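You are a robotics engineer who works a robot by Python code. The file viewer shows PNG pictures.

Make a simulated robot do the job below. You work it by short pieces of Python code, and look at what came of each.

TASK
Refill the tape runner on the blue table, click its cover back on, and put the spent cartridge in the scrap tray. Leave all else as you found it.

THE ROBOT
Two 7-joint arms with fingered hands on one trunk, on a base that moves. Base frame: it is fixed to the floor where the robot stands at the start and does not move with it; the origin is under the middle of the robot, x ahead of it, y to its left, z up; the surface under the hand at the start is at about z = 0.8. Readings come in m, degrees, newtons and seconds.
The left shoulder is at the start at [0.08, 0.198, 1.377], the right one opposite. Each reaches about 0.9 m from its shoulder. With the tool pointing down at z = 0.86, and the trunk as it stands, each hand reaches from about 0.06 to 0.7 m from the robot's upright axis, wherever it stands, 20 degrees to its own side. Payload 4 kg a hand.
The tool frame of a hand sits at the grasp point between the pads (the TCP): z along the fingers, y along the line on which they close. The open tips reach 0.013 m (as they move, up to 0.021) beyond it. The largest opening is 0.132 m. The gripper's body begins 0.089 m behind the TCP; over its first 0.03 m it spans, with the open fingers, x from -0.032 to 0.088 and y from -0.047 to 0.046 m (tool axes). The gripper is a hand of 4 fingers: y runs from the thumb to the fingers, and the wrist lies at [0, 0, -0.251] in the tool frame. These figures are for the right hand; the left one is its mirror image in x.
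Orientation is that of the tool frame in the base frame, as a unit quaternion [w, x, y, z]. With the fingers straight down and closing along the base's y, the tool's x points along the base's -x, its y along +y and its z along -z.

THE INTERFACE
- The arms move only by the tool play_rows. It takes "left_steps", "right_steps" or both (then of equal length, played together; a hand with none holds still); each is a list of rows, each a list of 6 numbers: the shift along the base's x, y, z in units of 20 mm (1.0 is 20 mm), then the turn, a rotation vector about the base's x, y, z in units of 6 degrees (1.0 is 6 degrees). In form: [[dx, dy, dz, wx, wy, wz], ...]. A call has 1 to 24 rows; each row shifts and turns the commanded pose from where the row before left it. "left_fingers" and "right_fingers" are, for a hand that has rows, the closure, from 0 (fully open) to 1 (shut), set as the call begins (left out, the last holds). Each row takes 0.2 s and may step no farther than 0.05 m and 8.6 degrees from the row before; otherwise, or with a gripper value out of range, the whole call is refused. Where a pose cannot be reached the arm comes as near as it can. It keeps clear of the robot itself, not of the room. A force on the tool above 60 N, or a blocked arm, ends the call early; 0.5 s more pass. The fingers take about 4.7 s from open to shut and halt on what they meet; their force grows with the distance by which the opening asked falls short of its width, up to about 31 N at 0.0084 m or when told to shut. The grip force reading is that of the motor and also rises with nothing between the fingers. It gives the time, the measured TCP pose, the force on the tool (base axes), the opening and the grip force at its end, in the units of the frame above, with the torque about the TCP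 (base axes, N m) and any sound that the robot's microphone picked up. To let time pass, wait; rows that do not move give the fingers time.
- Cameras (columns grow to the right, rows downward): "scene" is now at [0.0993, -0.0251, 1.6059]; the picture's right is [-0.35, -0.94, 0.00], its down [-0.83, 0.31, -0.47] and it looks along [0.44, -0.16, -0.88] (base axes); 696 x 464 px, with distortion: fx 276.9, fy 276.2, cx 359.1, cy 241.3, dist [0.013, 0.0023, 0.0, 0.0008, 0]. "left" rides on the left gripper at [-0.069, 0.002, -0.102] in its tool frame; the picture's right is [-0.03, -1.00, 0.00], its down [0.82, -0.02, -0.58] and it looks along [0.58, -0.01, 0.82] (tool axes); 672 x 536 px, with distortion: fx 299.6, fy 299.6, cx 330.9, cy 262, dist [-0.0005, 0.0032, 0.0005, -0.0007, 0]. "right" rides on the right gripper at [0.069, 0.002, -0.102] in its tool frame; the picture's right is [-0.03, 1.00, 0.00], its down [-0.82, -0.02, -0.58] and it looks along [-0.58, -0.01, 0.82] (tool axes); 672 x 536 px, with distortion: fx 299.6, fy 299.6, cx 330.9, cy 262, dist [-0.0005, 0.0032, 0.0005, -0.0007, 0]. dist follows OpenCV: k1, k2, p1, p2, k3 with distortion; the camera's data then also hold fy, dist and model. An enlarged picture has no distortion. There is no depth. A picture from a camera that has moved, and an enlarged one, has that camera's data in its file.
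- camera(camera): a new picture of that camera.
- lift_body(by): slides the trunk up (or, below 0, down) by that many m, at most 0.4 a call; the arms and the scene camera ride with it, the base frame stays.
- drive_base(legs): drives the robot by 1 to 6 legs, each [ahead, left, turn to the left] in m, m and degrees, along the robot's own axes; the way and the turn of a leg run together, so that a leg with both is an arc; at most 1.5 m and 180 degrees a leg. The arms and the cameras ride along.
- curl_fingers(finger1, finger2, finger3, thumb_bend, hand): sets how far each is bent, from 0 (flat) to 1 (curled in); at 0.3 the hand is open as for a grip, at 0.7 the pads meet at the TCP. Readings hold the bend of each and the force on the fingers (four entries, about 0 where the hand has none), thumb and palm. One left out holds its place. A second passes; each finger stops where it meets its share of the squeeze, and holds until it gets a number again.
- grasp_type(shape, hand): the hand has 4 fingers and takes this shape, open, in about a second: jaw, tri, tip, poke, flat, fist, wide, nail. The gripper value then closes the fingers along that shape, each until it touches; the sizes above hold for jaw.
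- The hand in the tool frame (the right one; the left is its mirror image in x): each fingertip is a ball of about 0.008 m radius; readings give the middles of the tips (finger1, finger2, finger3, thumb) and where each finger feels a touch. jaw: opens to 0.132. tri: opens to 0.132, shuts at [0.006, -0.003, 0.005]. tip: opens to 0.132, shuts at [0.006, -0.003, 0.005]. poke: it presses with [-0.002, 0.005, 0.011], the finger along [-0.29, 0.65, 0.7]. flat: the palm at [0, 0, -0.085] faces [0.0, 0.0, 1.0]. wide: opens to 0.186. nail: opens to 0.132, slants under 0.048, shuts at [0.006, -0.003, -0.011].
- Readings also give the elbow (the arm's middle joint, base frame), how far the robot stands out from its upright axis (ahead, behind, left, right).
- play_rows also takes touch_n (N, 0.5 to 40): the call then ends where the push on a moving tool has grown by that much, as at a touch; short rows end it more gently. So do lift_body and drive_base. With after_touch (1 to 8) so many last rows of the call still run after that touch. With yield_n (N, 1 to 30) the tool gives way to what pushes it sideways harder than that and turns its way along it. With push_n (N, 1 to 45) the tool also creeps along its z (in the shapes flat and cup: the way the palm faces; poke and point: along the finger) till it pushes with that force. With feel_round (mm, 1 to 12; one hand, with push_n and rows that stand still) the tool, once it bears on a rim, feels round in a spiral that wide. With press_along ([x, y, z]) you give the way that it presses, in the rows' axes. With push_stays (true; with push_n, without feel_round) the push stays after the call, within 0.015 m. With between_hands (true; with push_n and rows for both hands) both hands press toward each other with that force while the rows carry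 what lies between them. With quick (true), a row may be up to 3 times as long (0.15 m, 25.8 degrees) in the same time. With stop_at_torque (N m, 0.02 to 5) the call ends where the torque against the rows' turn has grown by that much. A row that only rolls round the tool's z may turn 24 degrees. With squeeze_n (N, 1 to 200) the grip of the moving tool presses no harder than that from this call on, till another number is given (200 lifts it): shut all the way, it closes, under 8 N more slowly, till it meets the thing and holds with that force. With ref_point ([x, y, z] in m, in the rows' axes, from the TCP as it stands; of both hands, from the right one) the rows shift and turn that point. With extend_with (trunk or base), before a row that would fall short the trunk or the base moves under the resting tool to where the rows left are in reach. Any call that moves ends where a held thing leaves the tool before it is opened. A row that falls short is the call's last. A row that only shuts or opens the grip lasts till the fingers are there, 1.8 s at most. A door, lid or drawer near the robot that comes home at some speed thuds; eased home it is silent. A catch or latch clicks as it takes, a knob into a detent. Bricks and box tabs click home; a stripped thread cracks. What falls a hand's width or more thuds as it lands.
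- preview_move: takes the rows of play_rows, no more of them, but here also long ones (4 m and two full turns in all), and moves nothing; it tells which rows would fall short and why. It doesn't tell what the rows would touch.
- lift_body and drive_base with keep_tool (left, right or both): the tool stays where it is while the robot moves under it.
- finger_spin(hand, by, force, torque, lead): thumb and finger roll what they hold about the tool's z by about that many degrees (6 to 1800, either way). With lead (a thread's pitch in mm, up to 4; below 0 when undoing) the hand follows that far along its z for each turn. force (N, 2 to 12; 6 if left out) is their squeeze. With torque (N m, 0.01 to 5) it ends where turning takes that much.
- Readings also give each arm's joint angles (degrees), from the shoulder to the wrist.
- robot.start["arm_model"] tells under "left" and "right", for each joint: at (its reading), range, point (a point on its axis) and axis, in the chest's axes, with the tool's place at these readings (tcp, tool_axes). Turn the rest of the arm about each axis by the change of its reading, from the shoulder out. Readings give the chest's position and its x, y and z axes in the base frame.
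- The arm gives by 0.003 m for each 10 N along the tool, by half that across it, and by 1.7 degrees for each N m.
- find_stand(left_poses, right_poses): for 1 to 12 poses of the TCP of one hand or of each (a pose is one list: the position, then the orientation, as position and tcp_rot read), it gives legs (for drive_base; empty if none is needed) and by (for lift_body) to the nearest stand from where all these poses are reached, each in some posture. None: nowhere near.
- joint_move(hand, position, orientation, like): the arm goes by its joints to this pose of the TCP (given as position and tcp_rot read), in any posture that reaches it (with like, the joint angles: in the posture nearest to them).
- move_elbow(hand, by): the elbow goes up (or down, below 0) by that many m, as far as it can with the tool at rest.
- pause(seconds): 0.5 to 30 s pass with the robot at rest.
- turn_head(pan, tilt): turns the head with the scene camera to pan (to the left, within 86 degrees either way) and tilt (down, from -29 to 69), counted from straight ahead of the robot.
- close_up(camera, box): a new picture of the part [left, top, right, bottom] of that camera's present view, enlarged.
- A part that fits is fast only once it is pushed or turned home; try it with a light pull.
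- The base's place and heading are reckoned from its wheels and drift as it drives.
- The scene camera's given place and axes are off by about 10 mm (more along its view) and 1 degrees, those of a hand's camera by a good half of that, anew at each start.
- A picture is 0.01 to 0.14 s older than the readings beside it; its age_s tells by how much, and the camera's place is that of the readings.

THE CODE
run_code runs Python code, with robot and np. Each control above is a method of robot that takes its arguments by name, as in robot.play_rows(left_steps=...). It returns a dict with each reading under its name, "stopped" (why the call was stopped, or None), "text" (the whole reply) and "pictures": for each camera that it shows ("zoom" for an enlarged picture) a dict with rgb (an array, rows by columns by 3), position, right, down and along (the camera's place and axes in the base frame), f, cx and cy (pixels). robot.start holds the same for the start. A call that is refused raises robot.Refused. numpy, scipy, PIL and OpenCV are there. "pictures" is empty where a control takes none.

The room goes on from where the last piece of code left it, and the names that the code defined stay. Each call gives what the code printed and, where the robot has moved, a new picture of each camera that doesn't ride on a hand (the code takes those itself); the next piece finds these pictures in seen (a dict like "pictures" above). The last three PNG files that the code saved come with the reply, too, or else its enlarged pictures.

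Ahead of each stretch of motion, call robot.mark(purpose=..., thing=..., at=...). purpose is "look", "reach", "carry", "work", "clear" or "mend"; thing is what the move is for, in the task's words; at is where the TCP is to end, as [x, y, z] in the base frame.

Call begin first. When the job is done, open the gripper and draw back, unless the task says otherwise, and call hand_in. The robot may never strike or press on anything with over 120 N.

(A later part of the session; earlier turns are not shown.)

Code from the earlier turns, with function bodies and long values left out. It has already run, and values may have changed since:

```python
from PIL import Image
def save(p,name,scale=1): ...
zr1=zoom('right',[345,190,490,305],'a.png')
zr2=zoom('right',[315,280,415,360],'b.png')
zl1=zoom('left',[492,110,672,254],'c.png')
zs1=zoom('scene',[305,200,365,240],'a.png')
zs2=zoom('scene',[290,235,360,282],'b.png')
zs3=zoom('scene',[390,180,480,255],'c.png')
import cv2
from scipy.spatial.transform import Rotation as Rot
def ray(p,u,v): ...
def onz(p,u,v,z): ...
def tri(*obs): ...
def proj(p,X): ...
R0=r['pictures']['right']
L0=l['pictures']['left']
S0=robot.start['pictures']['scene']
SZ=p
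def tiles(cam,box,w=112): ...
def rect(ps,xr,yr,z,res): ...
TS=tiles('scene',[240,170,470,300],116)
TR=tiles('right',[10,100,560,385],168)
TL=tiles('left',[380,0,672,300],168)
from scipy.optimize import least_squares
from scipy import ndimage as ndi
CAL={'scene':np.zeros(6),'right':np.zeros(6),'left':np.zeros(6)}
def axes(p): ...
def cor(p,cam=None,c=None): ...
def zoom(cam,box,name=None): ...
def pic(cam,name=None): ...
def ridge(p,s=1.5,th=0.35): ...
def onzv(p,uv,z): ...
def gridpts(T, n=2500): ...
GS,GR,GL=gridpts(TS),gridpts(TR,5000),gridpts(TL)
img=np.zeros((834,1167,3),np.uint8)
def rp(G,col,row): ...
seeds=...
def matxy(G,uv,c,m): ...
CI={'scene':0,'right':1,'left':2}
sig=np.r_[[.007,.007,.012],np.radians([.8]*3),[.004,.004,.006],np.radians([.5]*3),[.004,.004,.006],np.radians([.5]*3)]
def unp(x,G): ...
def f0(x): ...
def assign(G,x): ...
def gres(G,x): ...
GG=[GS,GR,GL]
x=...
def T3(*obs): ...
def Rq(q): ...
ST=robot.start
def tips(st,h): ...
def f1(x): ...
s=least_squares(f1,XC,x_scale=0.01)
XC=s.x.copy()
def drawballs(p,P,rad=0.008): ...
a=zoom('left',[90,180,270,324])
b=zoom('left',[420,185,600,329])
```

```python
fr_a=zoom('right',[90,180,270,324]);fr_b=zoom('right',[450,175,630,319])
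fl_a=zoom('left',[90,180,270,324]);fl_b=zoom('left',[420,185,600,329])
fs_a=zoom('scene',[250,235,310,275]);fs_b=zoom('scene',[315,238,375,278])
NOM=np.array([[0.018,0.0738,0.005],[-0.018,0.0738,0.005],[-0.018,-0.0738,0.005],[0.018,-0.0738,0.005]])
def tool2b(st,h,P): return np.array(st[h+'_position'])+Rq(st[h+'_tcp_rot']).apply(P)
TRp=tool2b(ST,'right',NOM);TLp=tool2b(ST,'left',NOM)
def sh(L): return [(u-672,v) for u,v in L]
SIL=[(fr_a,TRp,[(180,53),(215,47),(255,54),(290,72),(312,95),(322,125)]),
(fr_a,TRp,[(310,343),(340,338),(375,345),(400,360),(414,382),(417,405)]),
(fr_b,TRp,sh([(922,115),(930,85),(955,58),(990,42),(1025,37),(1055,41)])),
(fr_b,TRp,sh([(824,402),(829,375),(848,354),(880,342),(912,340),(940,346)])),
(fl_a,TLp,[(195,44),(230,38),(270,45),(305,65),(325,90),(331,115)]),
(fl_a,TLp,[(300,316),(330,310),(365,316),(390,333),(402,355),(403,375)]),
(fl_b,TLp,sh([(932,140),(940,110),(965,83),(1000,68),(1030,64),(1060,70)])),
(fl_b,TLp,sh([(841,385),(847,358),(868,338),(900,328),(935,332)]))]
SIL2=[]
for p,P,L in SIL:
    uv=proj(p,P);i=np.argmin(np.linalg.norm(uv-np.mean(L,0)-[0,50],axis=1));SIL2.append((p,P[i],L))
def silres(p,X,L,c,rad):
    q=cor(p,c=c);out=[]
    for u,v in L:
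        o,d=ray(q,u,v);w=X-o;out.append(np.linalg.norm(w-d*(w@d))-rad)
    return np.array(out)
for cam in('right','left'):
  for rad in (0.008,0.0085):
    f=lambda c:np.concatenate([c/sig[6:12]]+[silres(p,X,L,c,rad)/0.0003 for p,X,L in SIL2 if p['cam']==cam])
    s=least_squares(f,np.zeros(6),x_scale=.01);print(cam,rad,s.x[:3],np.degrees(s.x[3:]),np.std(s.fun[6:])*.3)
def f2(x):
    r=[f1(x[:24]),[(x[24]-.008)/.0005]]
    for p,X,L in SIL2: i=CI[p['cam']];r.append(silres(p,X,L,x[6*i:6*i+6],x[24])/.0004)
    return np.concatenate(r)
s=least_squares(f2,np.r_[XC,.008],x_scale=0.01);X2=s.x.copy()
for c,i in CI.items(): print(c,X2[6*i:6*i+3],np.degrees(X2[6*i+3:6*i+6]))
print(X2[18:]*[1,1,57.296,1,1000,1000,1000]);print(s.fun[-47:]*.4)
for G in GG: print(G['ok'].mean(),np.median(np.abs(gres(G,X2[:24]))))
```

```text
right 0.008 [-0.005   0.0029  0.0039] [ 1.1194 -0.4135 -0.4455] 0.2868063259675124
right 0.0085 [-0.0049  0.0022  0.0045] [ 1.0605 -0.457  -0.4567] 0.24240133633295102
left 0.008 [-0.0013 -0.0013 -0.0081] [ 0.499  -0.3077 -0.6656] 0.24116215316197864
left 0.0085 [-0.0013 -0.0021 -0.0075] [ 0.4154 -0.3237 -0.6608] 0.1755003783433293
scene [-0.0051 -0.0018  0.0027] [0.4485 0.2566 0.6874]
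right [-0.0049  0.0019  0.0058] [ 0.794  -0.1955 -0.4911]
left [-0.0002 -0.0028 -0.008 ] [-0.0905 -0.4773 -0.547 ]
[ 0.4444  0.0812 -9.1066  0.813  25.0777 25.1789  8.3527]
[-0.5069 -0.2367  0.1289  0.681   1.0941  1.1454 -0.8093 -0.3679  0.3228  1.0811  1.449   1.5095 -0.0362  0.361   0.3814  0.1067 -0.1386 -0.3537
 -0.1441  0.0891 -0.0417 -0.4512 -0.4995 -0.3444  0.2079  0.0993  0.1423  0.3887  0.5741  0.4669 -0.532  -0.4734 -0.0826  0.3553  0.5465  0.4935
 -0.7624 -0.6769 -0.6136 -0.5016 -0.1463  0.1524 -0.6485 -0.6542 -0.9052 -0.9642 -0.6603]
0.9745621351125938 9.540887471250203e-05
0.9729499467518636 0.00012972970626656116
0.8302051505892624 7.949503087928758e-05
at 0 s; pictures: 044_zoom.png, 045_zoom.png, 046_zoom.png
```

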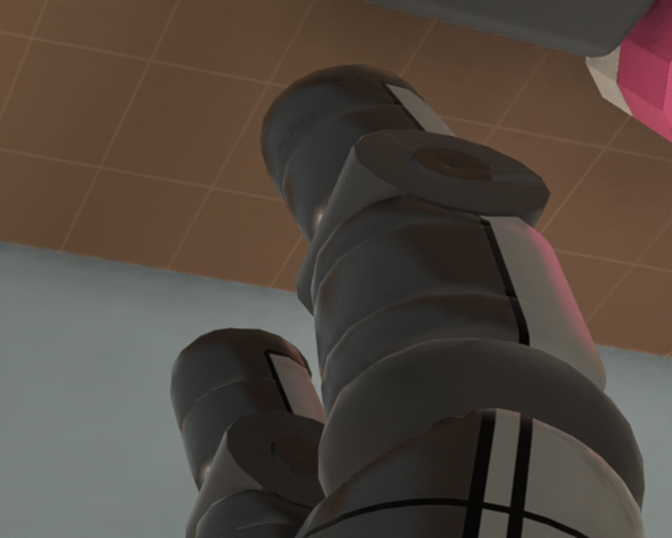

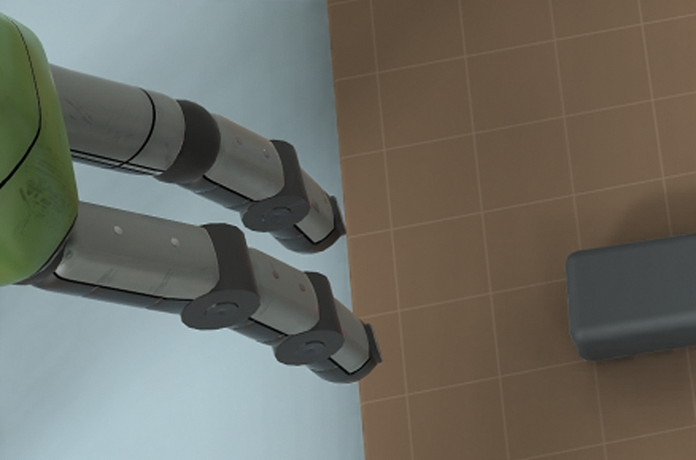

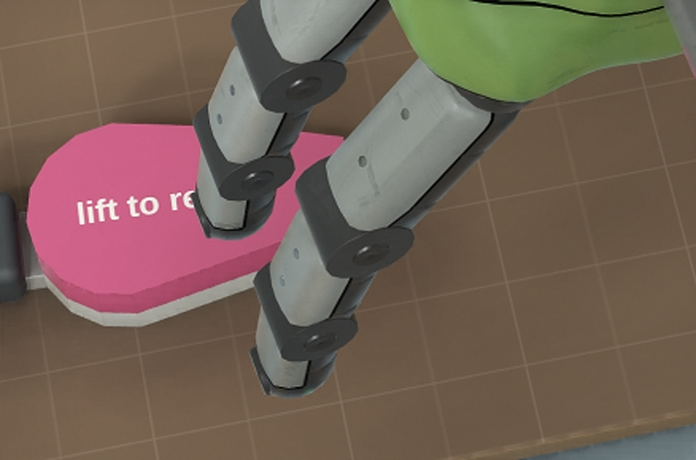

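```python
MAT=np.array([0.4444,0.0812,np.radians(-9.1),0.8135,.025,.025])
CAL['scene']=X2[:6].copy()
CAL['right']=np.r_[-0.005,0.0022,0.0045,np.radians([0.95,-0.40,-0.47])]
CAL['left']=np.r_[-0.0010,-0.0022,-0.0078,np.radians([0.25,-0.38,-0.62])]
def gridfit(G,c0=None,verbose=True):
    cam=G['p']['cam'];cp=CAL[cam].copy();c=cp.copy() if c0 is None else c0.copy();k=G['kind'];ar=np.arange(len(k))
    for th in(0.008,0.003,0.001):
        v=matxy(G,G['uv'],c,MAT)[ar,k];idx=np.round(v/.025);ok=np.abs(v-idx*.025)<th
        def f(c):
            e=(matxy(G,G['uv'],c,MAT)[ar,k]-idx*.025)[ok]/(th/5)
            return np.r_[(c-cp)/np.r_[[.003]*3,np.radians([.4]*3)],np.sign(e)*np.sqrt(np.log1p(e*e))*np.sqrt(300/len(e))]
        c=least_squares(f,c,x_scale=.01).x
    v=matxy(G,G['uv'],c,MAT)[ar,k]
    if verbose: print(cam,'grid ok %.2f med %.3f mm'%(ok.mean(),1000*np.median(np.abs(v-idx*.025)[ok])),'shift(base mm)',1000*axes(G['p'])@(c-cp)[:3],'rot',np.degrees(axes(G['p'])@(c-cp)[3:]))
    return c
cS,cR,cL=[gridfit(G) for G in GG]
for T,c in ((TS+[zs1,zs2,zs3,S0,SZ,fs_a,fs_b],cS),(TR+[zr1,zr2,R0],cR),(TL+[zl1,L0],cL)):
    for p in T: p['c']=c
def W(p): return cor(p,c=p['c']) if 'c' in p else cor(p)
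def T3(*obs): return tri(*[(W(p),u,v) for p,u,v in obs])
print('roller',T3((zr2,160,274),(zs1,398,197)))
print('big',T3((zr2,414,305),(zs1,213,227)))
print('small',T3((zr2,276,292),(zs1,313,209)))
print('l of lift top',T3((zr1,366,291),(zs2,314,200),(zl1,524,292)))
print('l of lift bot',T3((zr1,371,269),(zs2,316,221),(zl1,493,325)))
save(zr1,'a.png',2);save(zs2,'b.png',2);save(zl1,'c.png',2)
```

```text
scene grid ok 0.97 med 0.086 mm shift(base mm) [-0.9823  1.4365 -6.8984] rot [-0.0536 -0.2706 -0.0038]
right grid ok 0.97 med 0.084 mm shift(base mm) [ 1.1139  3.4133 -3.5138] rot [-0.0467 -0.3117  0.    ]
left grid ok 0.82 med 0.100 mm shift(base mm) [ 0.7736 -2.0787  0.3437] rot [ 0.3565  0.4445 -0.1466]
roller (array([ 0.6051, -0.1421,  0.8278]), [0.0, 0.0])
big (array([ 0.6136, -0.0887,  0.8293]), [0.0, 0.0])
small (array([ 0.6092, -0.1177,  0.8292]), [0.0002, 0.0002])
l of lift top (array([ 0.487 , -0.0434,  0.836 ]), [0.0006, 0.0005, 0.0003])
l of lift bot (array([ 0.4807, -0.0424,  0.8351]), [0.0002, 0.0004, 0.0003])
at 0 s; pictures: a.png, b.png, c.png
```

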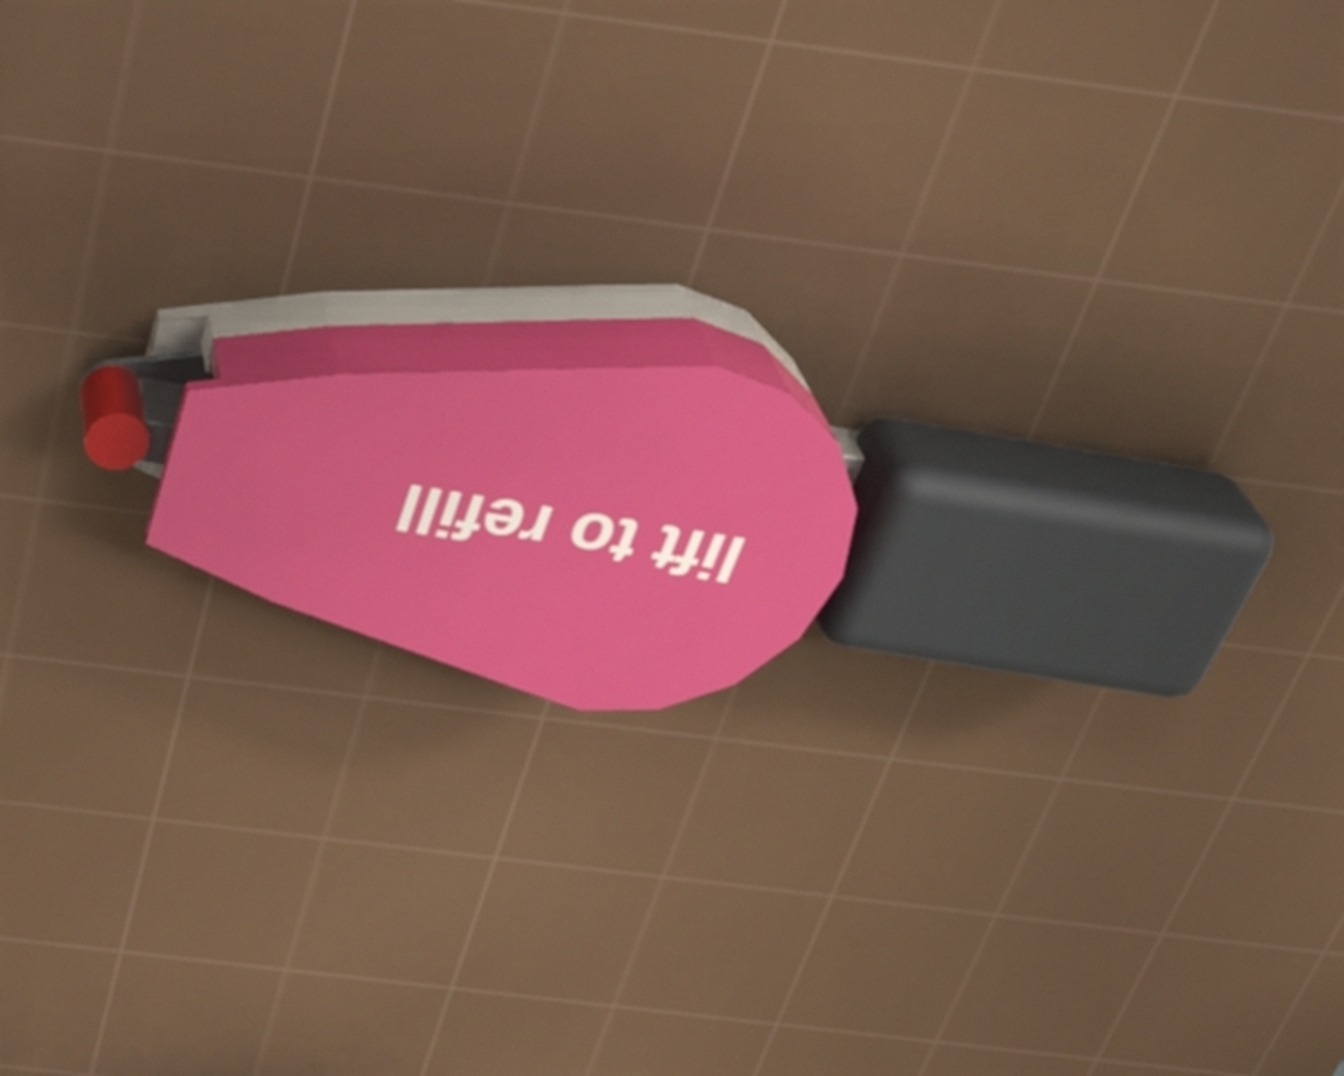

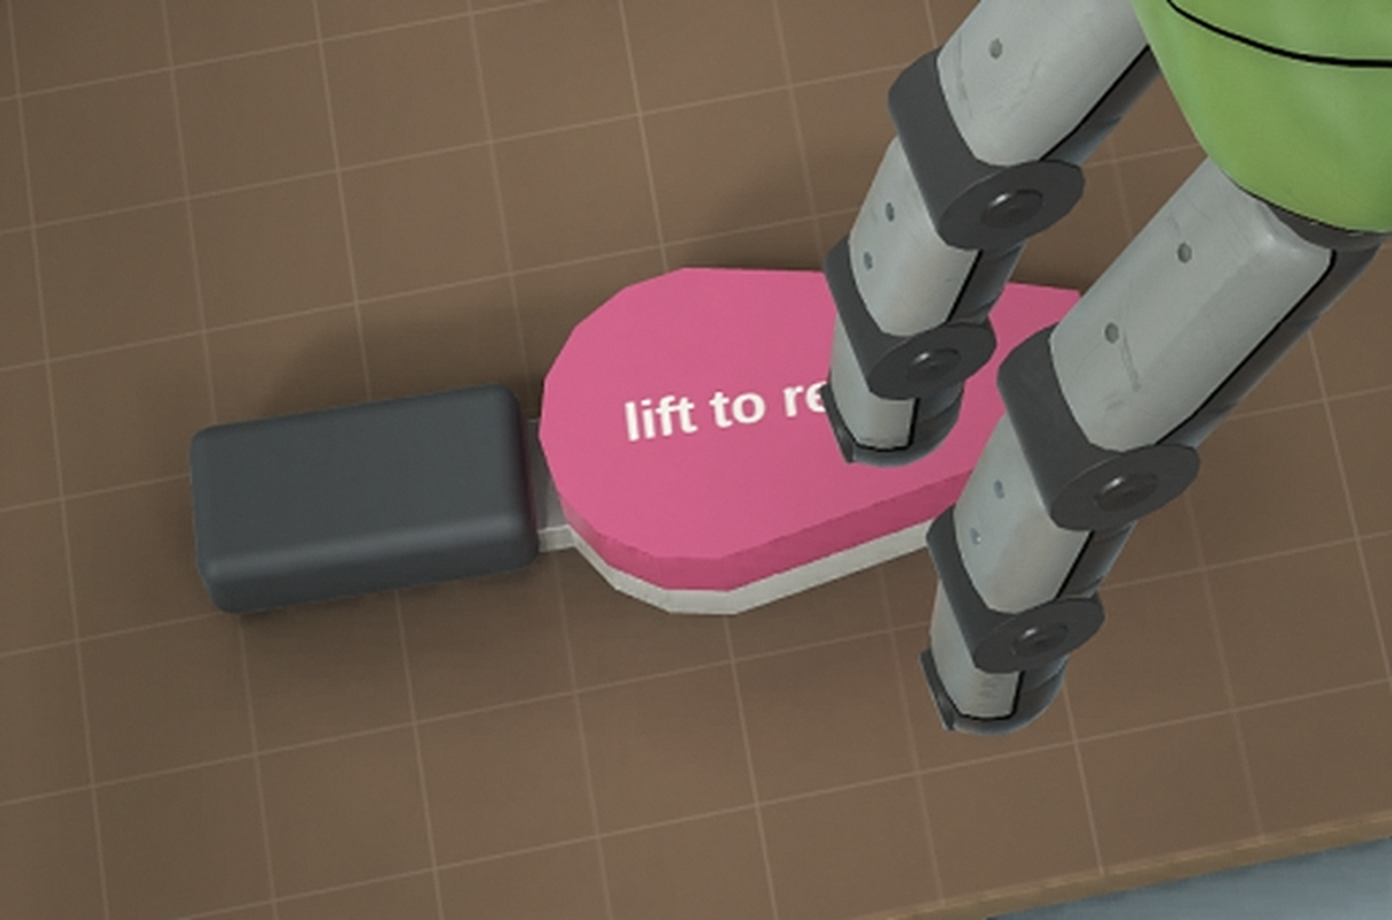

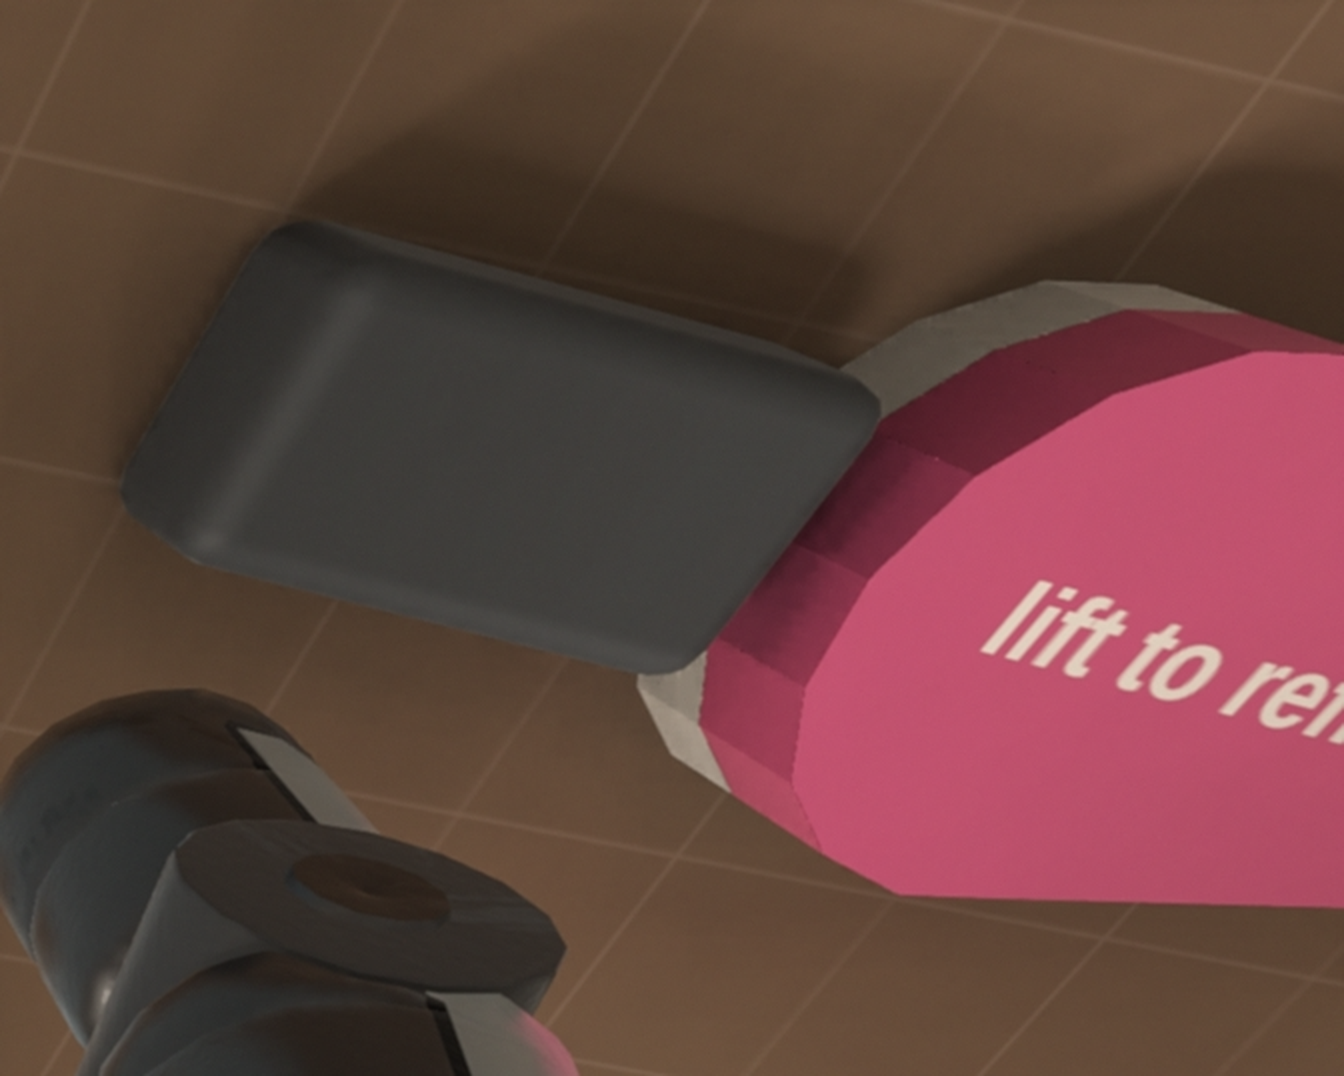

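```python
ZM=MAT[3]
def hgt(p,uvb,uvt,zb):
    B=onz(W(p),*uvb,zb);o,d=ray(W(p),*uvt);t=((B-o)[:2]@d[:2])/(d[:2]@d[:2]);return B,(o+t*d)-B
h=lambda u,v:(u/2-.25,v/2-.25)
print(hgt(zr1,h(680,284),h(697,318),ZM),hgt(zr1,h(680,284),h(722,365),ZM))
print(hgt(zs2,h(734,614),h(731,590),ZM),hgt(zs2,h(734,614),h(725,557),ZM))
print(hgt(zl1,h(1048,281),h(1130,311),ZM),hgt(zl1,h(1048,281),h(1258,352),ZM))
print('rear vertex',T3((zr1,*h(843,575)),(zs2,*h(539,434)),(zl1,*h(868,579))))
ZT=ZM+0.0222
V=np.array([onz(W(zr1),*h(*q),ZT) for q in [(147,543),(265,598),(578,708),(660,709),(738,684),(803,637),(843,575),(857,509),(839,446),(790,394),(722,365),(335,374),(187,382)]])
mid=(V+V[::-1])/2;print(mid[:7])
ax=mid[0]-mid[6];ax/=np.linalg.norm(ax);print(ax,np.degrees(np.arctan2(ax[1],ax[0])))
ay=np.cross([0,0,1],ax);O=mid[6].copy()
loc=lambda P:np.c_[(np.atleast_2d(P)-O)@ax,(np.atleast_2d(P)-O)@ay,np.atleast_2d(P)[:,2]-ZM]*1000
print(loc(V).round(1))
print('red roller',loc(onz(W(zr1),*h(116,441),ZM+0.0175)))
t=T3((zr1,*h(1250,545)),(zs2,*h(215,565)),(zl1,*h(212,540)));print('tail corner',t,loc(t[0]))
for q in [(195,430),(510,385),(222,612),(535,565)]: print(loc(onz(W(zs2),*h(*q),ZM+(0.018 if q[1]<500 else 0.002))))
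print('tray',[onz(W(zs3),u,v,ZM+0.025) for u,v in [(372,217),(433,370)]], [onz(W(R0),u,v,ZM+0.025) for u,v in [(47,180),(181,196),(190,268)]])
print('green',onz(W(zs3),272,138,ZM+0.016))
```

```text
(array([ 0.4567, -0.0484,  0.8135]), array([ 0.    , -0.    ,  0.0091])) (array([ 0.4567, -0.0484,  0.8135]), array([-0.    ,  0.0001,  0.0213]))
(array([ 0.4566, -0.0489,  0.8135]), array([-0.    , -0.0005,  0.009 ])) (array([ 0.4566, -0.0489,  0.8135]), array([-0.0001, -0.0009,  0.0214]))
(array([ 0.5067, -0.0494,  0.8135]), array([-0.0002,  0.    ,  0.0089])) (array([ 0.5067, -0.0494,  0.8135]), array([-0.    ,  0.    ,  0.0213]))
rear vertex (array([ 0.4868, -0.029 ,  0.8349]), [0.0003, 0.0003, 0.0001])
[[ 0.4686 -0.1138  0.8357]
 [ 0.4724 -0.0975  0.8357]
 [ 0.481  -0.0541  0.8357]
 [ 0.4833 -0.0445  0.8357]
 [ 0.485  -0.0362  0.8357]
 [ 0.4859 -0.0308  0.8357]
 [ 0.4861 -0.0291  0.8357]]
[-0.2028 -0.9792  0.    ] -101.70248415508782
[[ 86.2  11.4  22.2]
 [ 69.7  16.6  22.2]
 [ 25.8  25.6  22.2]
 [ 15.4  23.8  22.2]
 [  6.9  18.2  22.2]
 [  1.5   9.7  22.2]
 [  0.    0.   22.2]
 [  1.9  -9.4  22.2]
 [  7.4 -17.4  22.2]
 [ 15.8 -23.1  22.2]
 [ 25.1 -25.3  22.2]
 [ 69.8 -15.7  22.2]
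 [ 86.8 -11.4  22.2]]
red roller [[92.3732  0.5754 17.5   ]]
tail corner (array([0.4866, 0.0241, 0.829 ]), [0.0004, 0.0001, 0.0004]) [[-52.2574 -10.3458  15.4955]]
[[-53.5253  12.1686  18.    ]]
[[-4.1413 11.8356 18.    ]]
[[-53.8509 -12.1153   2.    ]]
[[ -4.5941 -12.1904   2.    ]]
tray [array([ 0.4861, -0.4471,  0.8385]), array([ 0.3919, -0.4302,  0.8385])] [array([ 0.3927, -0.43  ,  0.8385]), array([ 0.412 , -0.302 ,  0.8385]), array([ 0.5026, -0.3193,  0.8385])]
green [ 0.5576 -0.4261  0.8295]
at 0 s; pictures: none, as the robot has not moved
```

```python
ZT=ZM+0.0213
V=np.array([onz(W(zr1),*h(*q),ZT) for q in [(147,543),(265,598),(578,708),(660,709),(738,684),(803,637),(843,575),(857,509),(839,446),(790,394),(722,365),(335,374),(187,382)]])
mid=(V+V[::-1])/2;ax=mid[0]-mid[6];ax/=np.linalg.norm(ax);ay=np.cross([0,0,1],ax);O=mid[6].copy();O[2]=ZM
Z=np.array([0,0,1.])
def RP(s,w,z): return O+(s*ax+w*ay+z*Z)/1000
def ori(a,tilt=0):
    a=np.array(a,float);a/=np.linalg.norm(a);t=np.radians(tilt);z=-Z*np.cos(t)+a*np.sin(t);x=a*np.cos(t)+Z*np.sin(t)
    return Rot.from_matrix(np.c_[x,np.cross(z,x),z])
def pose(hd): return np.array(ST[hd+'_position']),Rq(ST[hd+'_tcp_rot'])
def rows(hd,pts,R=None,n=None,v=0.03,w=7.,ease=True,start=None,rspan=(0,1)):
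    p0,R0_=start or pose(hd)
    pts=np.vstack([p0,np.atleast_2d(pts)])
    # corner-cutting for a flowing path
    for _ in range(3 if len(pts)>2 else 0):
        q=[pts[0]]
        for i in range(len(pts)-1):
            if i>0:q.append(.75*pts[i]+.25*pts[i+1])
            if i<len(pts)-2:q.append(.25*pts[i]+.75*pts[i+1])
        q.append(pts[-1]);pts=np.array(q)
    L=np.r_[0,np.cumsum(np.linalg.norm(np.diff(pts,axis=0),axis=1)+1e-9)]
    rv=np.zeros(3) if R is None else np.degrees((R*R0_.inv()).as_rotvec())
    if n is None: n=int(max(2,np.ceil(1.25*L[-1]/v),np.ceil(1.25*np.linalg.norm(rv)/w/(rspan[1]-rspan[0]))))
    sp=np.ones(n)
    if ease and n>3:
        t=(np.arange(n)+.5)/n;sp=np.minimum(1,np.minimum(t,1-t)/0.25+0.15)
    u=np.r_[0,np.cumsum(sp)]/sp.sum()
    P=np.c_[[np.interp(u*L[-1],L,pts[:,i]) for i in range(3)]].T
    ur=np.clip((u-rspan[0])/(rspan[1]-rspan[0]),0,1)
    return np.c_[np.diff(P,axis=0)/0.02,np.outer(np.diff(ur),rv)/6].round(5).tolist()
def show(r,hands=('left','right')):
    print('t',r.get('t'),'stopped:',r['stopped'])
    for hd in hands:
        print(' ',hd,'pos',r[hd+'_position'],'loc',loc(np.array(r[hd+'_position'])).round(1),'F',r[hd+'_contact_force'],'T',r[hd+'_torque'],'gap',r[hd+'_finger_gap'],'gf',r[hd+'_grasp_force'],'ff',r[hd+'_finger forces'])
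    known=set(robot.start.keys())
    for k in r:
        if k not in known: print('  ',k,':',r[k])
def play(**k):
    global ST
    r=robot.play_rows(**k);ST=r;show(r,[hd for hd in('left','right')]);return r
print(O,ax)
for tilt in(10,15,20,25,30):
  for sr in (34,22):
    pv=robot.preview_move(left_steps=rows('left',RP(-31,0,22),ori(ax,tilt),n=15),right_steps=rows('right',RP(sr,0,22),ori(ax),n=15))
    print(tilt,sr,pv['text'])
```

```text
[ 0.4867 -0.0288  0.8135] [-0.2028 -0.9792  0.    ]
10 34 every row is in reach
left fingertips at the last pose, as now bent (base frame): [[0.424, 0.032, 0.829], [0.417, -0.002, 0.835], [0.562, -0.032, 0.836], [0.569, 0.003, 0.83]]
right fingertips at the last pose, as now bent (base frame): [[0.402, -0.065, 0.83], [0.409, -0.03, 0.83], [0.554, -0.06, 0.83], [0.547, -0.095, 0.83]]
10 22 every row is in reach
left fingertips at the last pose, as now bent (base frame): [[0.424, 0.032, 0.829], [0.417, -0.002, 0.835], [0.562, -0.032, 0.836], [0.569, 0.003, 0.83]]
right fingertips at the last pose, as now bent (base frame): [[0.405, -0.053, 0.83], [0.412, -0.017, 0.83], [0.557, -0.047, 0.83], [0.55, -0.083, 0.83]]
15 34 every row is in reach
left fingertips at the last pose, as now bent (base frame): [[0.424, 0.032, 0.828], [0.417, -0.002, 0.837], [0.562, -0.032, 0.837], [0.569, 0.002, 0.828]]
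right fingertips at the last pose, as now bent (base frame): [[0.402, -0.065, 0.83], [0.409, -0.03, 0.83], [0.554, -0.06, 0.83], [0.547, -0.095, 0.83]]
15 22 every row is in reach
left fingertips at the last pose, as now bent (base frame): [[0.424, 0.032, 0.828], [0.417, -0.002, 0.837], [0.562, -0.032, 0.837], [0.569, 0.002, 0.828]]
right fingertips at the last pose, as now bent (base frame): [[0.405, -0.053, 0.83], [0.412, -0.017, 0.83], [0.557, -0.047, 0.83], [0.55, -0.083, 0.83]]
20 34 every row is in reach
left fingertips at the last pose, as now bent (base frame): [[0.423, 0.031, 0.826], [0.417, -0.002, 0.839], [0.562, -0.032, 0.839], [0.568, 0.001, 0.827]]
right fingertips at the last pose, as now bent (base frame): [[0.402, -0.065, 0.83], [0.409, -0.03, 0.83], [0.554, -0.06, 0.83], [0.547, -0.095, 0.83]]
20 22 every row is in reach
left fingertips at the last pose, as now bent (base frame): [[0.423, 0.031, 0.826], [0.417, -0.002, 0.839], [0.562, -0.032, 0.839], [0.568, 0.001, 0.827]]
right fingertips at the last pose, as now bent (base frame): [[0.405, -0.053, 0.83], [0.412, -0.017, 0.83], [0.557, -0.047, 0.83], [0.55, -0.083, 0.83]]
25 34 left hand would fall short: row 15 (row 15: joint 5 at its end (1 is at the shoulder); short by 0.004 m and 2.0 degrees; another posture of the arm reaches the last pose; with extend_with the robot looks for a place from which the rows are in reach)
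left fingertips at the last pose, as now bent (base frame): [[0.423, 0.03, 0.825], [0.417, -0.002, 0.84], [0.562, -0.032, 0.841], [0.568, 0.0, 0.825]]
right fingertips at the last pose, as now bent (base frame): [[0.402, -0.065, 0.83], [0.409, -0.03, 0.83], [0.554, -0.06, 0.83], [0.547, -0.095, 0.83]]
25 22 left hand would fall short: row 15 (row 15: joint 5 at its end (1 is at the shoulder); short by 0.004 m and 2.0 degrees; another posture of the arm reaches the last pose; with extend_with the robot looks for a place from which the rows are in reach)
left fingertips at the last pose, as now bent (base frame): [[0.423, 0.03, 0.825], [0.417, -0.002, 0.84], [0.562, -0.032, 0.841], [0.568, 0.0, 0.825]]
right fingertips at the last pose, as now bent (base frame): [[0.405, -0.053, 0.83], [0.412, -0.017, 0.83], [0.557, -0.047, 0.83], [0.55, -0.083, 0.83]]
30 34 left hand would fall short: row 13, 14, 15 (row 13: joint 5 at its end (1 is at the shoulder); short by 0.009 m and 4.0 degrees; another posture of the arm reaches the last pose; with extend_with the robot looks for a place from which the rows are in reach)
left fingertips at the last pose, as now bent (base frame): [[0.423, 0.029, 0.824], [0.417, -0.002, 0.842], [0.562, -0.032, 0.842], [0.568, -0.001, 0.824]]
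right fingertips at the last pose, as now bent (base frame): [[0.402, -0.065, 0.83], [0.409, -0.03, 0.83], [0.554, -0.06, 0.83], [0.547, -0.095, 0.83]]
30 22 left hand would fall short: row 13, 14, 15 (row 13: joint 5 at its end (1 is at the shoulder); short by 0.009 m and 4.0 degrees; another posture of the arm reaches the last pose; with extend_with the robot looks for a place from which the rows are in reach)
left fingertips at the last pose, as now bent (base frame): [[0.423, 0.029, 0.824], [0.417, -0.002, 0.842], [0.562, -0.032, 0.842], [0.568, -0.001, 0.824]]
right fingertips at the last pose, as now bent (base frame): [[0.405, -0.053, 0.83], [0.412, -0.017, 0.83], [0.557, -0.047, 0.83], [0.55, -0.083, 0.83]]
at 0 s; pictures: scene
```

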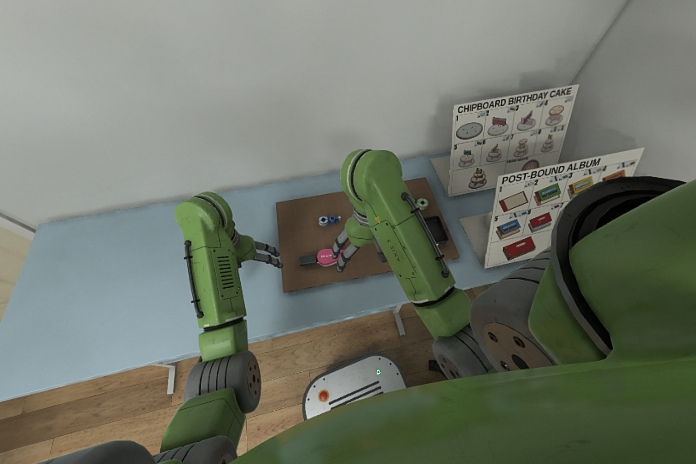

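```python
for tilt,sr in((0,34),(5,34),(10,10),(13,22),(13,10),(13,0),(20,0)):
    pv=robot.preview_move(left_steps=rows('left',RP(-31,0,22),ori(ax,tilt),n=15),right_steps=rows('right',RP(sr,0,22),ori(ax),n=15))
    print(tilt,sr,pv['text'].split('left fingertips')[0])
print([k for k in pv])
```

```text
0 34 every row is in reach

5 34 right hand would fall short: row 14 (row 14: the arm would meet the other arm; short by 0.004 m and 1.0 degrees; another posture of the arm reaches the last pose; with extend_with the robot looks for a place from which the rows are in reach)

10 10 right hand would fall short: row 14 (row 14: the arm would meet the other arm; short by 0.006 m and 2.0 degrees; another posture of the arm reaches the last pose; with extend_with the robot looks for a place from which the rows are in reach)

13 22 every row is in reach

13 10 every row is in reach

13 0 left hand would fall short: row 14 (row 14: the arm would meet the other arm; short by 0.006 m and 3.0 degrees; another posture of the arm reaches the last pose; with extend_with the robot looks for a place from which the rows are in reach)

20 0 every row is in reach

['stopped', 'text', 'every row is in reach', 'left fingertips at the last pose, as now bent (base frame)', 'right fingertips at the last pose, as now bent (base frame)', 'pictures']
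at 0 s; pictures: scene
```

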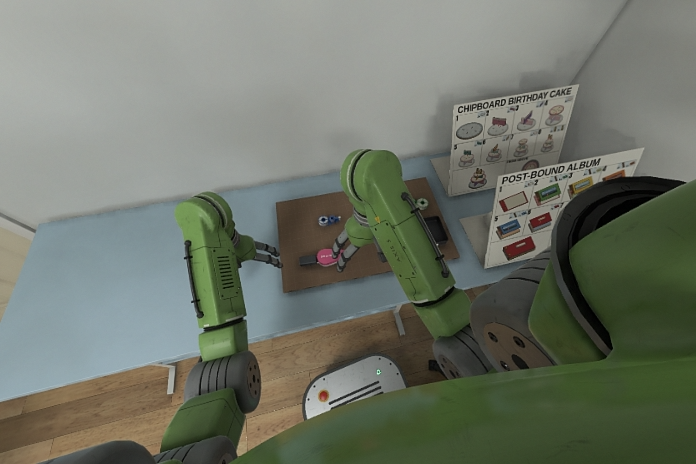

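```python
RL=ori(ax,12);RR=ori(ax)
pl=RP(-36,0,52);pr=RP(34,0,62)
ls=rows('left',[RP(-70,0,90),pl],RL,n=15);rs=rows('right',[RP(40,-10,120),pr],RR,n=15)
print(np.abs(np.array(ls)).max(0),np.linalg.norm(np.array(ls)[:,3:],axis=1).max()*6)
pv=robot.preview_move(left_steps=ls,right_steps=rs);print(pv['text'])
if 'every row' in pv['text']:
    robot.mark(purpose='reach',thing='tape runner and its cover',at=RP(34,0,22).tolist())
    r=play(left_steps=ls,right_steps=rs,left_fingers=0.66,right_fingers=0.5)
    print(r['text'])
    R1=pic('right','a.png');L1=pic('left','b.png');S1=zoom('scene',[270,215,386,292],'c.png')
```

```text
[0.1222 0.6239 0.4314 0.1113 0.1341 1.057 ] 6.427854495428471
every row is in reach
left fingertips at the last pose, as now bent (base frame): [[0.424, 0.037, 0.858], [0.417, 0.003, 0.866], [0.562, -0.027, 0.866], [0.569, 0.007, 0.859]]
right fingertips at the last pose, as now bent (base frame): [[0.402, -0.065, 0.87], [0.409, -0.03, 0.87], [0.554, -0.059, 0.87], [0.547, -0.095, 0.87]]
t 4.0 stopped: None
  left pos [0.4937, 0.0076, 0.8669] loc [[-37.   -0.5  53.4]] F [-0.4, -0.5, 0.1] T [-0.04, -0.01, -0.01] gap 0.0448 gf 0.0 ff [0.1, 0.1, 0.0, 0.0, 0.1, 0.1]
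  right pos [0.4762, -0.0623, 0.8739] loc [[35.  -3.5 60.4]] F [0.1, 0.0, 0.3] T [0.0, 0.03, -0.02] gap 0.0654 gf 0.0 ff [0.0, 0.0, 0.0, 0.1, 0.0, 0.1]
   left joints allow a turn about the tool's z of : [130.0, -210.0]
   right joints allow a turn about the tool's z of : [190.0, -170.0]
t: 4.0
left_position: [0.4937, 0.0076, 0.8669]
left_tcp_rot: [-0.079, -0.629, 0.771, -0.069]
left_contact_force: [-0.4, -0.5, 0.1]
left_torque: [-0.04, -0.01, -0.01]
left_finger_gap: 0.0448
left_grasp_force: 0.0
left_shape: jaw
left_bend: [0.57, 0.57, 0.57, 0.57]
left_finger forces: [0.1, 0.1, 0.0, 0.0, 0.1, 0.1]
left_fingertips: [[-0.0168, 0.0292, 0.0054], [0.0185, 0.0297, 0.0044], [0.0173, -0.0299, 0.0046], [-0.0182, -0.0301, 0.0047]]
left_joint angles: [-18.2, 14.5, 7.3, 82.9, 146.1, 128.5, -36.5]
left_elbow: [0.2127, 0.1551, 1.073]
right_position: [0.4762, -0.0623, 0.8739]
right_tcp_rot: [-0.001, -0.631, 0.776, 0.0]
right_contact_force: [0.1, 0.0, 0.3]
right_torque: [0.0, 0.03, -0.02]
right_finger_gap: 0.0654
right_grasp_force: 0.0
right_shape: jaw
right_bend: [0.5, 0.5, 0.5, 0.5]
right_finger forces: [0.0, 0.0, 0.0, 0.1, 0.0, 0.1]
right_fingertips: [[0.0181, 0.0416, 0.005], [-0.0183, 0.0405, 0.0057], [-0.0178, -0.0413, 0.005], [0.0177, -0.0411, 0.0054]]
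right_joint angles: [-19.0, -12.7, 59.6, 50.5, 138.9, 120.1, -10.3]
right_elbow: [0.1848, -0.1647, 1.126]
left joints allow a turn about the tool's z of: [130.0, -210.0]
right joints allow a turn about the tool's z of: [190.0, -170.0]
trunk travel left (down, up): [-0.787, 0.053]
robot x, y, heading: [-0.0021, 0.0008, -0.3]
stands out: [0.566, 0.275, 0.283, 0.284]
chest position: [0.0024, -0.0, 1.3769]
chest axes: [[1.0, 0.0, -0.0022], [0.0, 1.0, 0.0001], [0.0022, -0.0001, 1.0]]
head pan, tilt: [-20.4, 62.0]
at 4 s; pictures: scene, a.png, b.png, c.png
```

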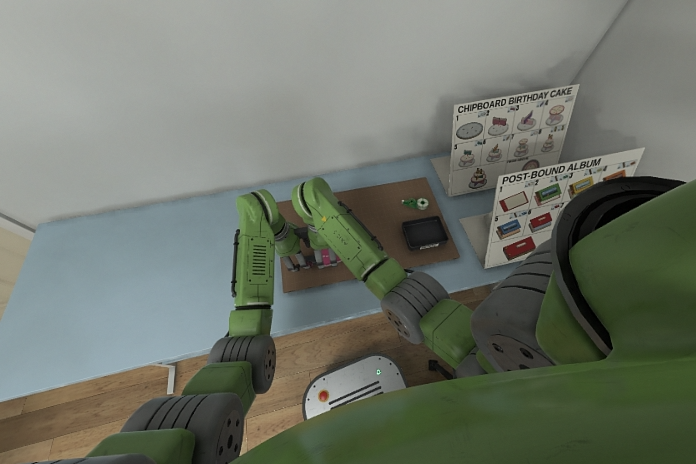

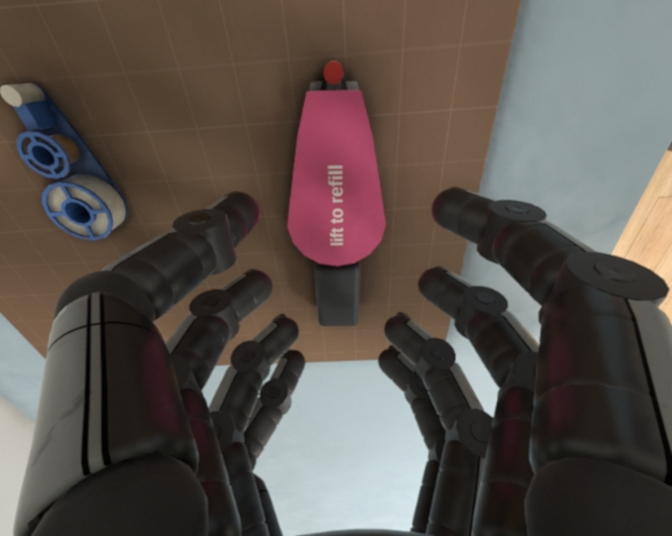

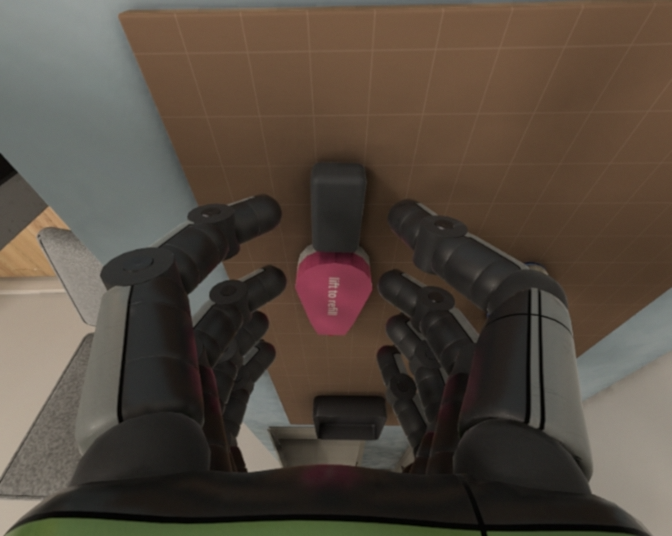

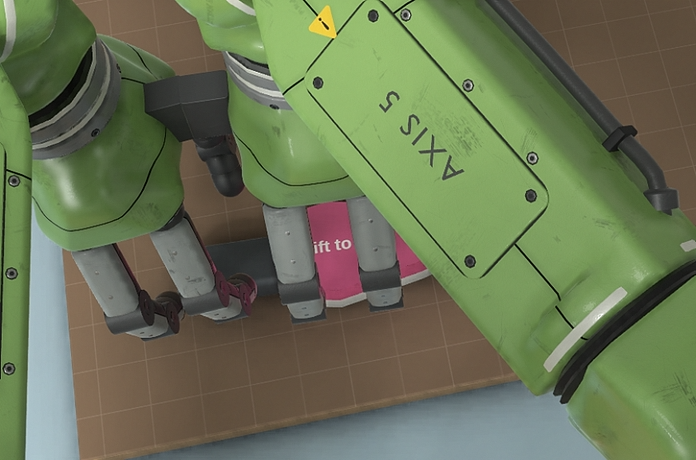

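```python
def gridpts(T,n=2500):
    base={k:T[0][k] for k in('position','right','down','along','cam')};base.update(f=1.,cx=0.,cy=0.)
    A=[]
    for p in T:
        q=ridge(p); q[:,0]=(q[:,0]-p['cx'])/p['f']; q[:,1]=(q[:,1]-p['cy'])/p['f']; A.append(q)
    A=np.vstack(A); 
    if len(A)>n: A=A[np.random.RandomState(0).choice(len(A),n,replace=False)]
    b_=cor(base)
    a=onzv(b_,A[:,:2],ZM);b=onzv(b_,A[:,:2]+1e-4*np.c_[-A[:,3],A[:,2]],ZM)
    an=np.degrees(np.arctan2((b-a)[:,1],(b-a)[:,0]))+9.1
    d0=np.abs((an+90)%180-90); kind=np.where(d0<10,1,np.where(d0>80,0,-1))
    G=dict(p=base);m=matxy(G,A[:,:2],CAL[base['cam']],MAT)
    k=(kind>=0)&(m[:,0]>-0.012)&(m[:,0]<0.305)&(m[:,1]<0.005)&(m[:,1]>-0.53)
    return dict(p=base,uv=A[k,:2],kind=kind[k])
HE=[]
def locate(hd,boxes=([0,0,336,268],[336,0,672,268],[200,230,480,453])):
    T=[zoom(hd,b) for b in boxes];G=gridpts(T,4000);c=gridfit(G)
    p=G['p'];a=cor(p);b=cor(p,c=c);dR=axes(b)@axes(a).T
    P,R=pose(hd);Pw=b['position']+dR@(P-a['position']);Rw=Rot.from_matrix(dR)*R
    print(hd,'true loc',loc(Pw).round(1),'read loc',loc(P).round(1))
    HE.append((hd,G,c,P,R))
    return dict(c=c,P=Pw,R=Rw,T=T)
HE+= [('right',GR,cR,np.array(robot.start['right_position']),Rq(robot.start['right_tcp_rot'])),('left',GL,cL,np.array(robot.start['left_position']),Rq(robot.start['left_tcp_rot']))]
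kr=locate('right');kl=locate('left')
def overlay(p,polys,c=None,col=(255,255,0)):
    q=cor(p,c=c) if c is not None else W(p);im=np.ascontiguousarray(p['rgb']).astype(np.uint8).copy()
    for P in polys: cv2.polylines(im,[np.round(proj(q,P)*16).astype(np.int32)],True,col,1,cv2.LINE_AA,4)
    return im
r1a=zoom('right',[170,50,520,330]);r1a['c']=kr['c'];l1a=zoom('left',[215,150,465,350]);l1a['c']=kl['c']
r1b=zoom('right',[0,75,215,247]);r1b['c']=kr['c']
A=dict(r1a,rgb=drawballs(r1a,tips(ST,'right')));B=dict(l1a,rgb=drawballs(l1a,tips(ST,'left')))
Image.fromarray(np.hstack([overlay(A,[V])[:536],overlay(B,[V])[:536]])).save('a.png')
save(r1b,'b.png',1.5)
s1g=zoom('scene',[390,185,450,225],'c.png')
```

```text
right grid ok 1.00 med 0.059 mm shift(base mm) [ 0.6436  2.7712 -1.1107] rot [ 0.3976 -0.0678 -0.1616]
right true loc [[31.4 -3.2 59.8]] read loc [[35.  -3.5 60.4]]
left grid ok 1.00 med 0.062 mm shift(base mm) [0.3438 0.2044 0.2383] rot [-0.1761  0.2848 -0.0691]
left true loc [[-36.9  -0.7  54. ]] read loc [[-37.   -0.5  53.4]]
at 4 s; pictures: a.png, b.png, c.png
```

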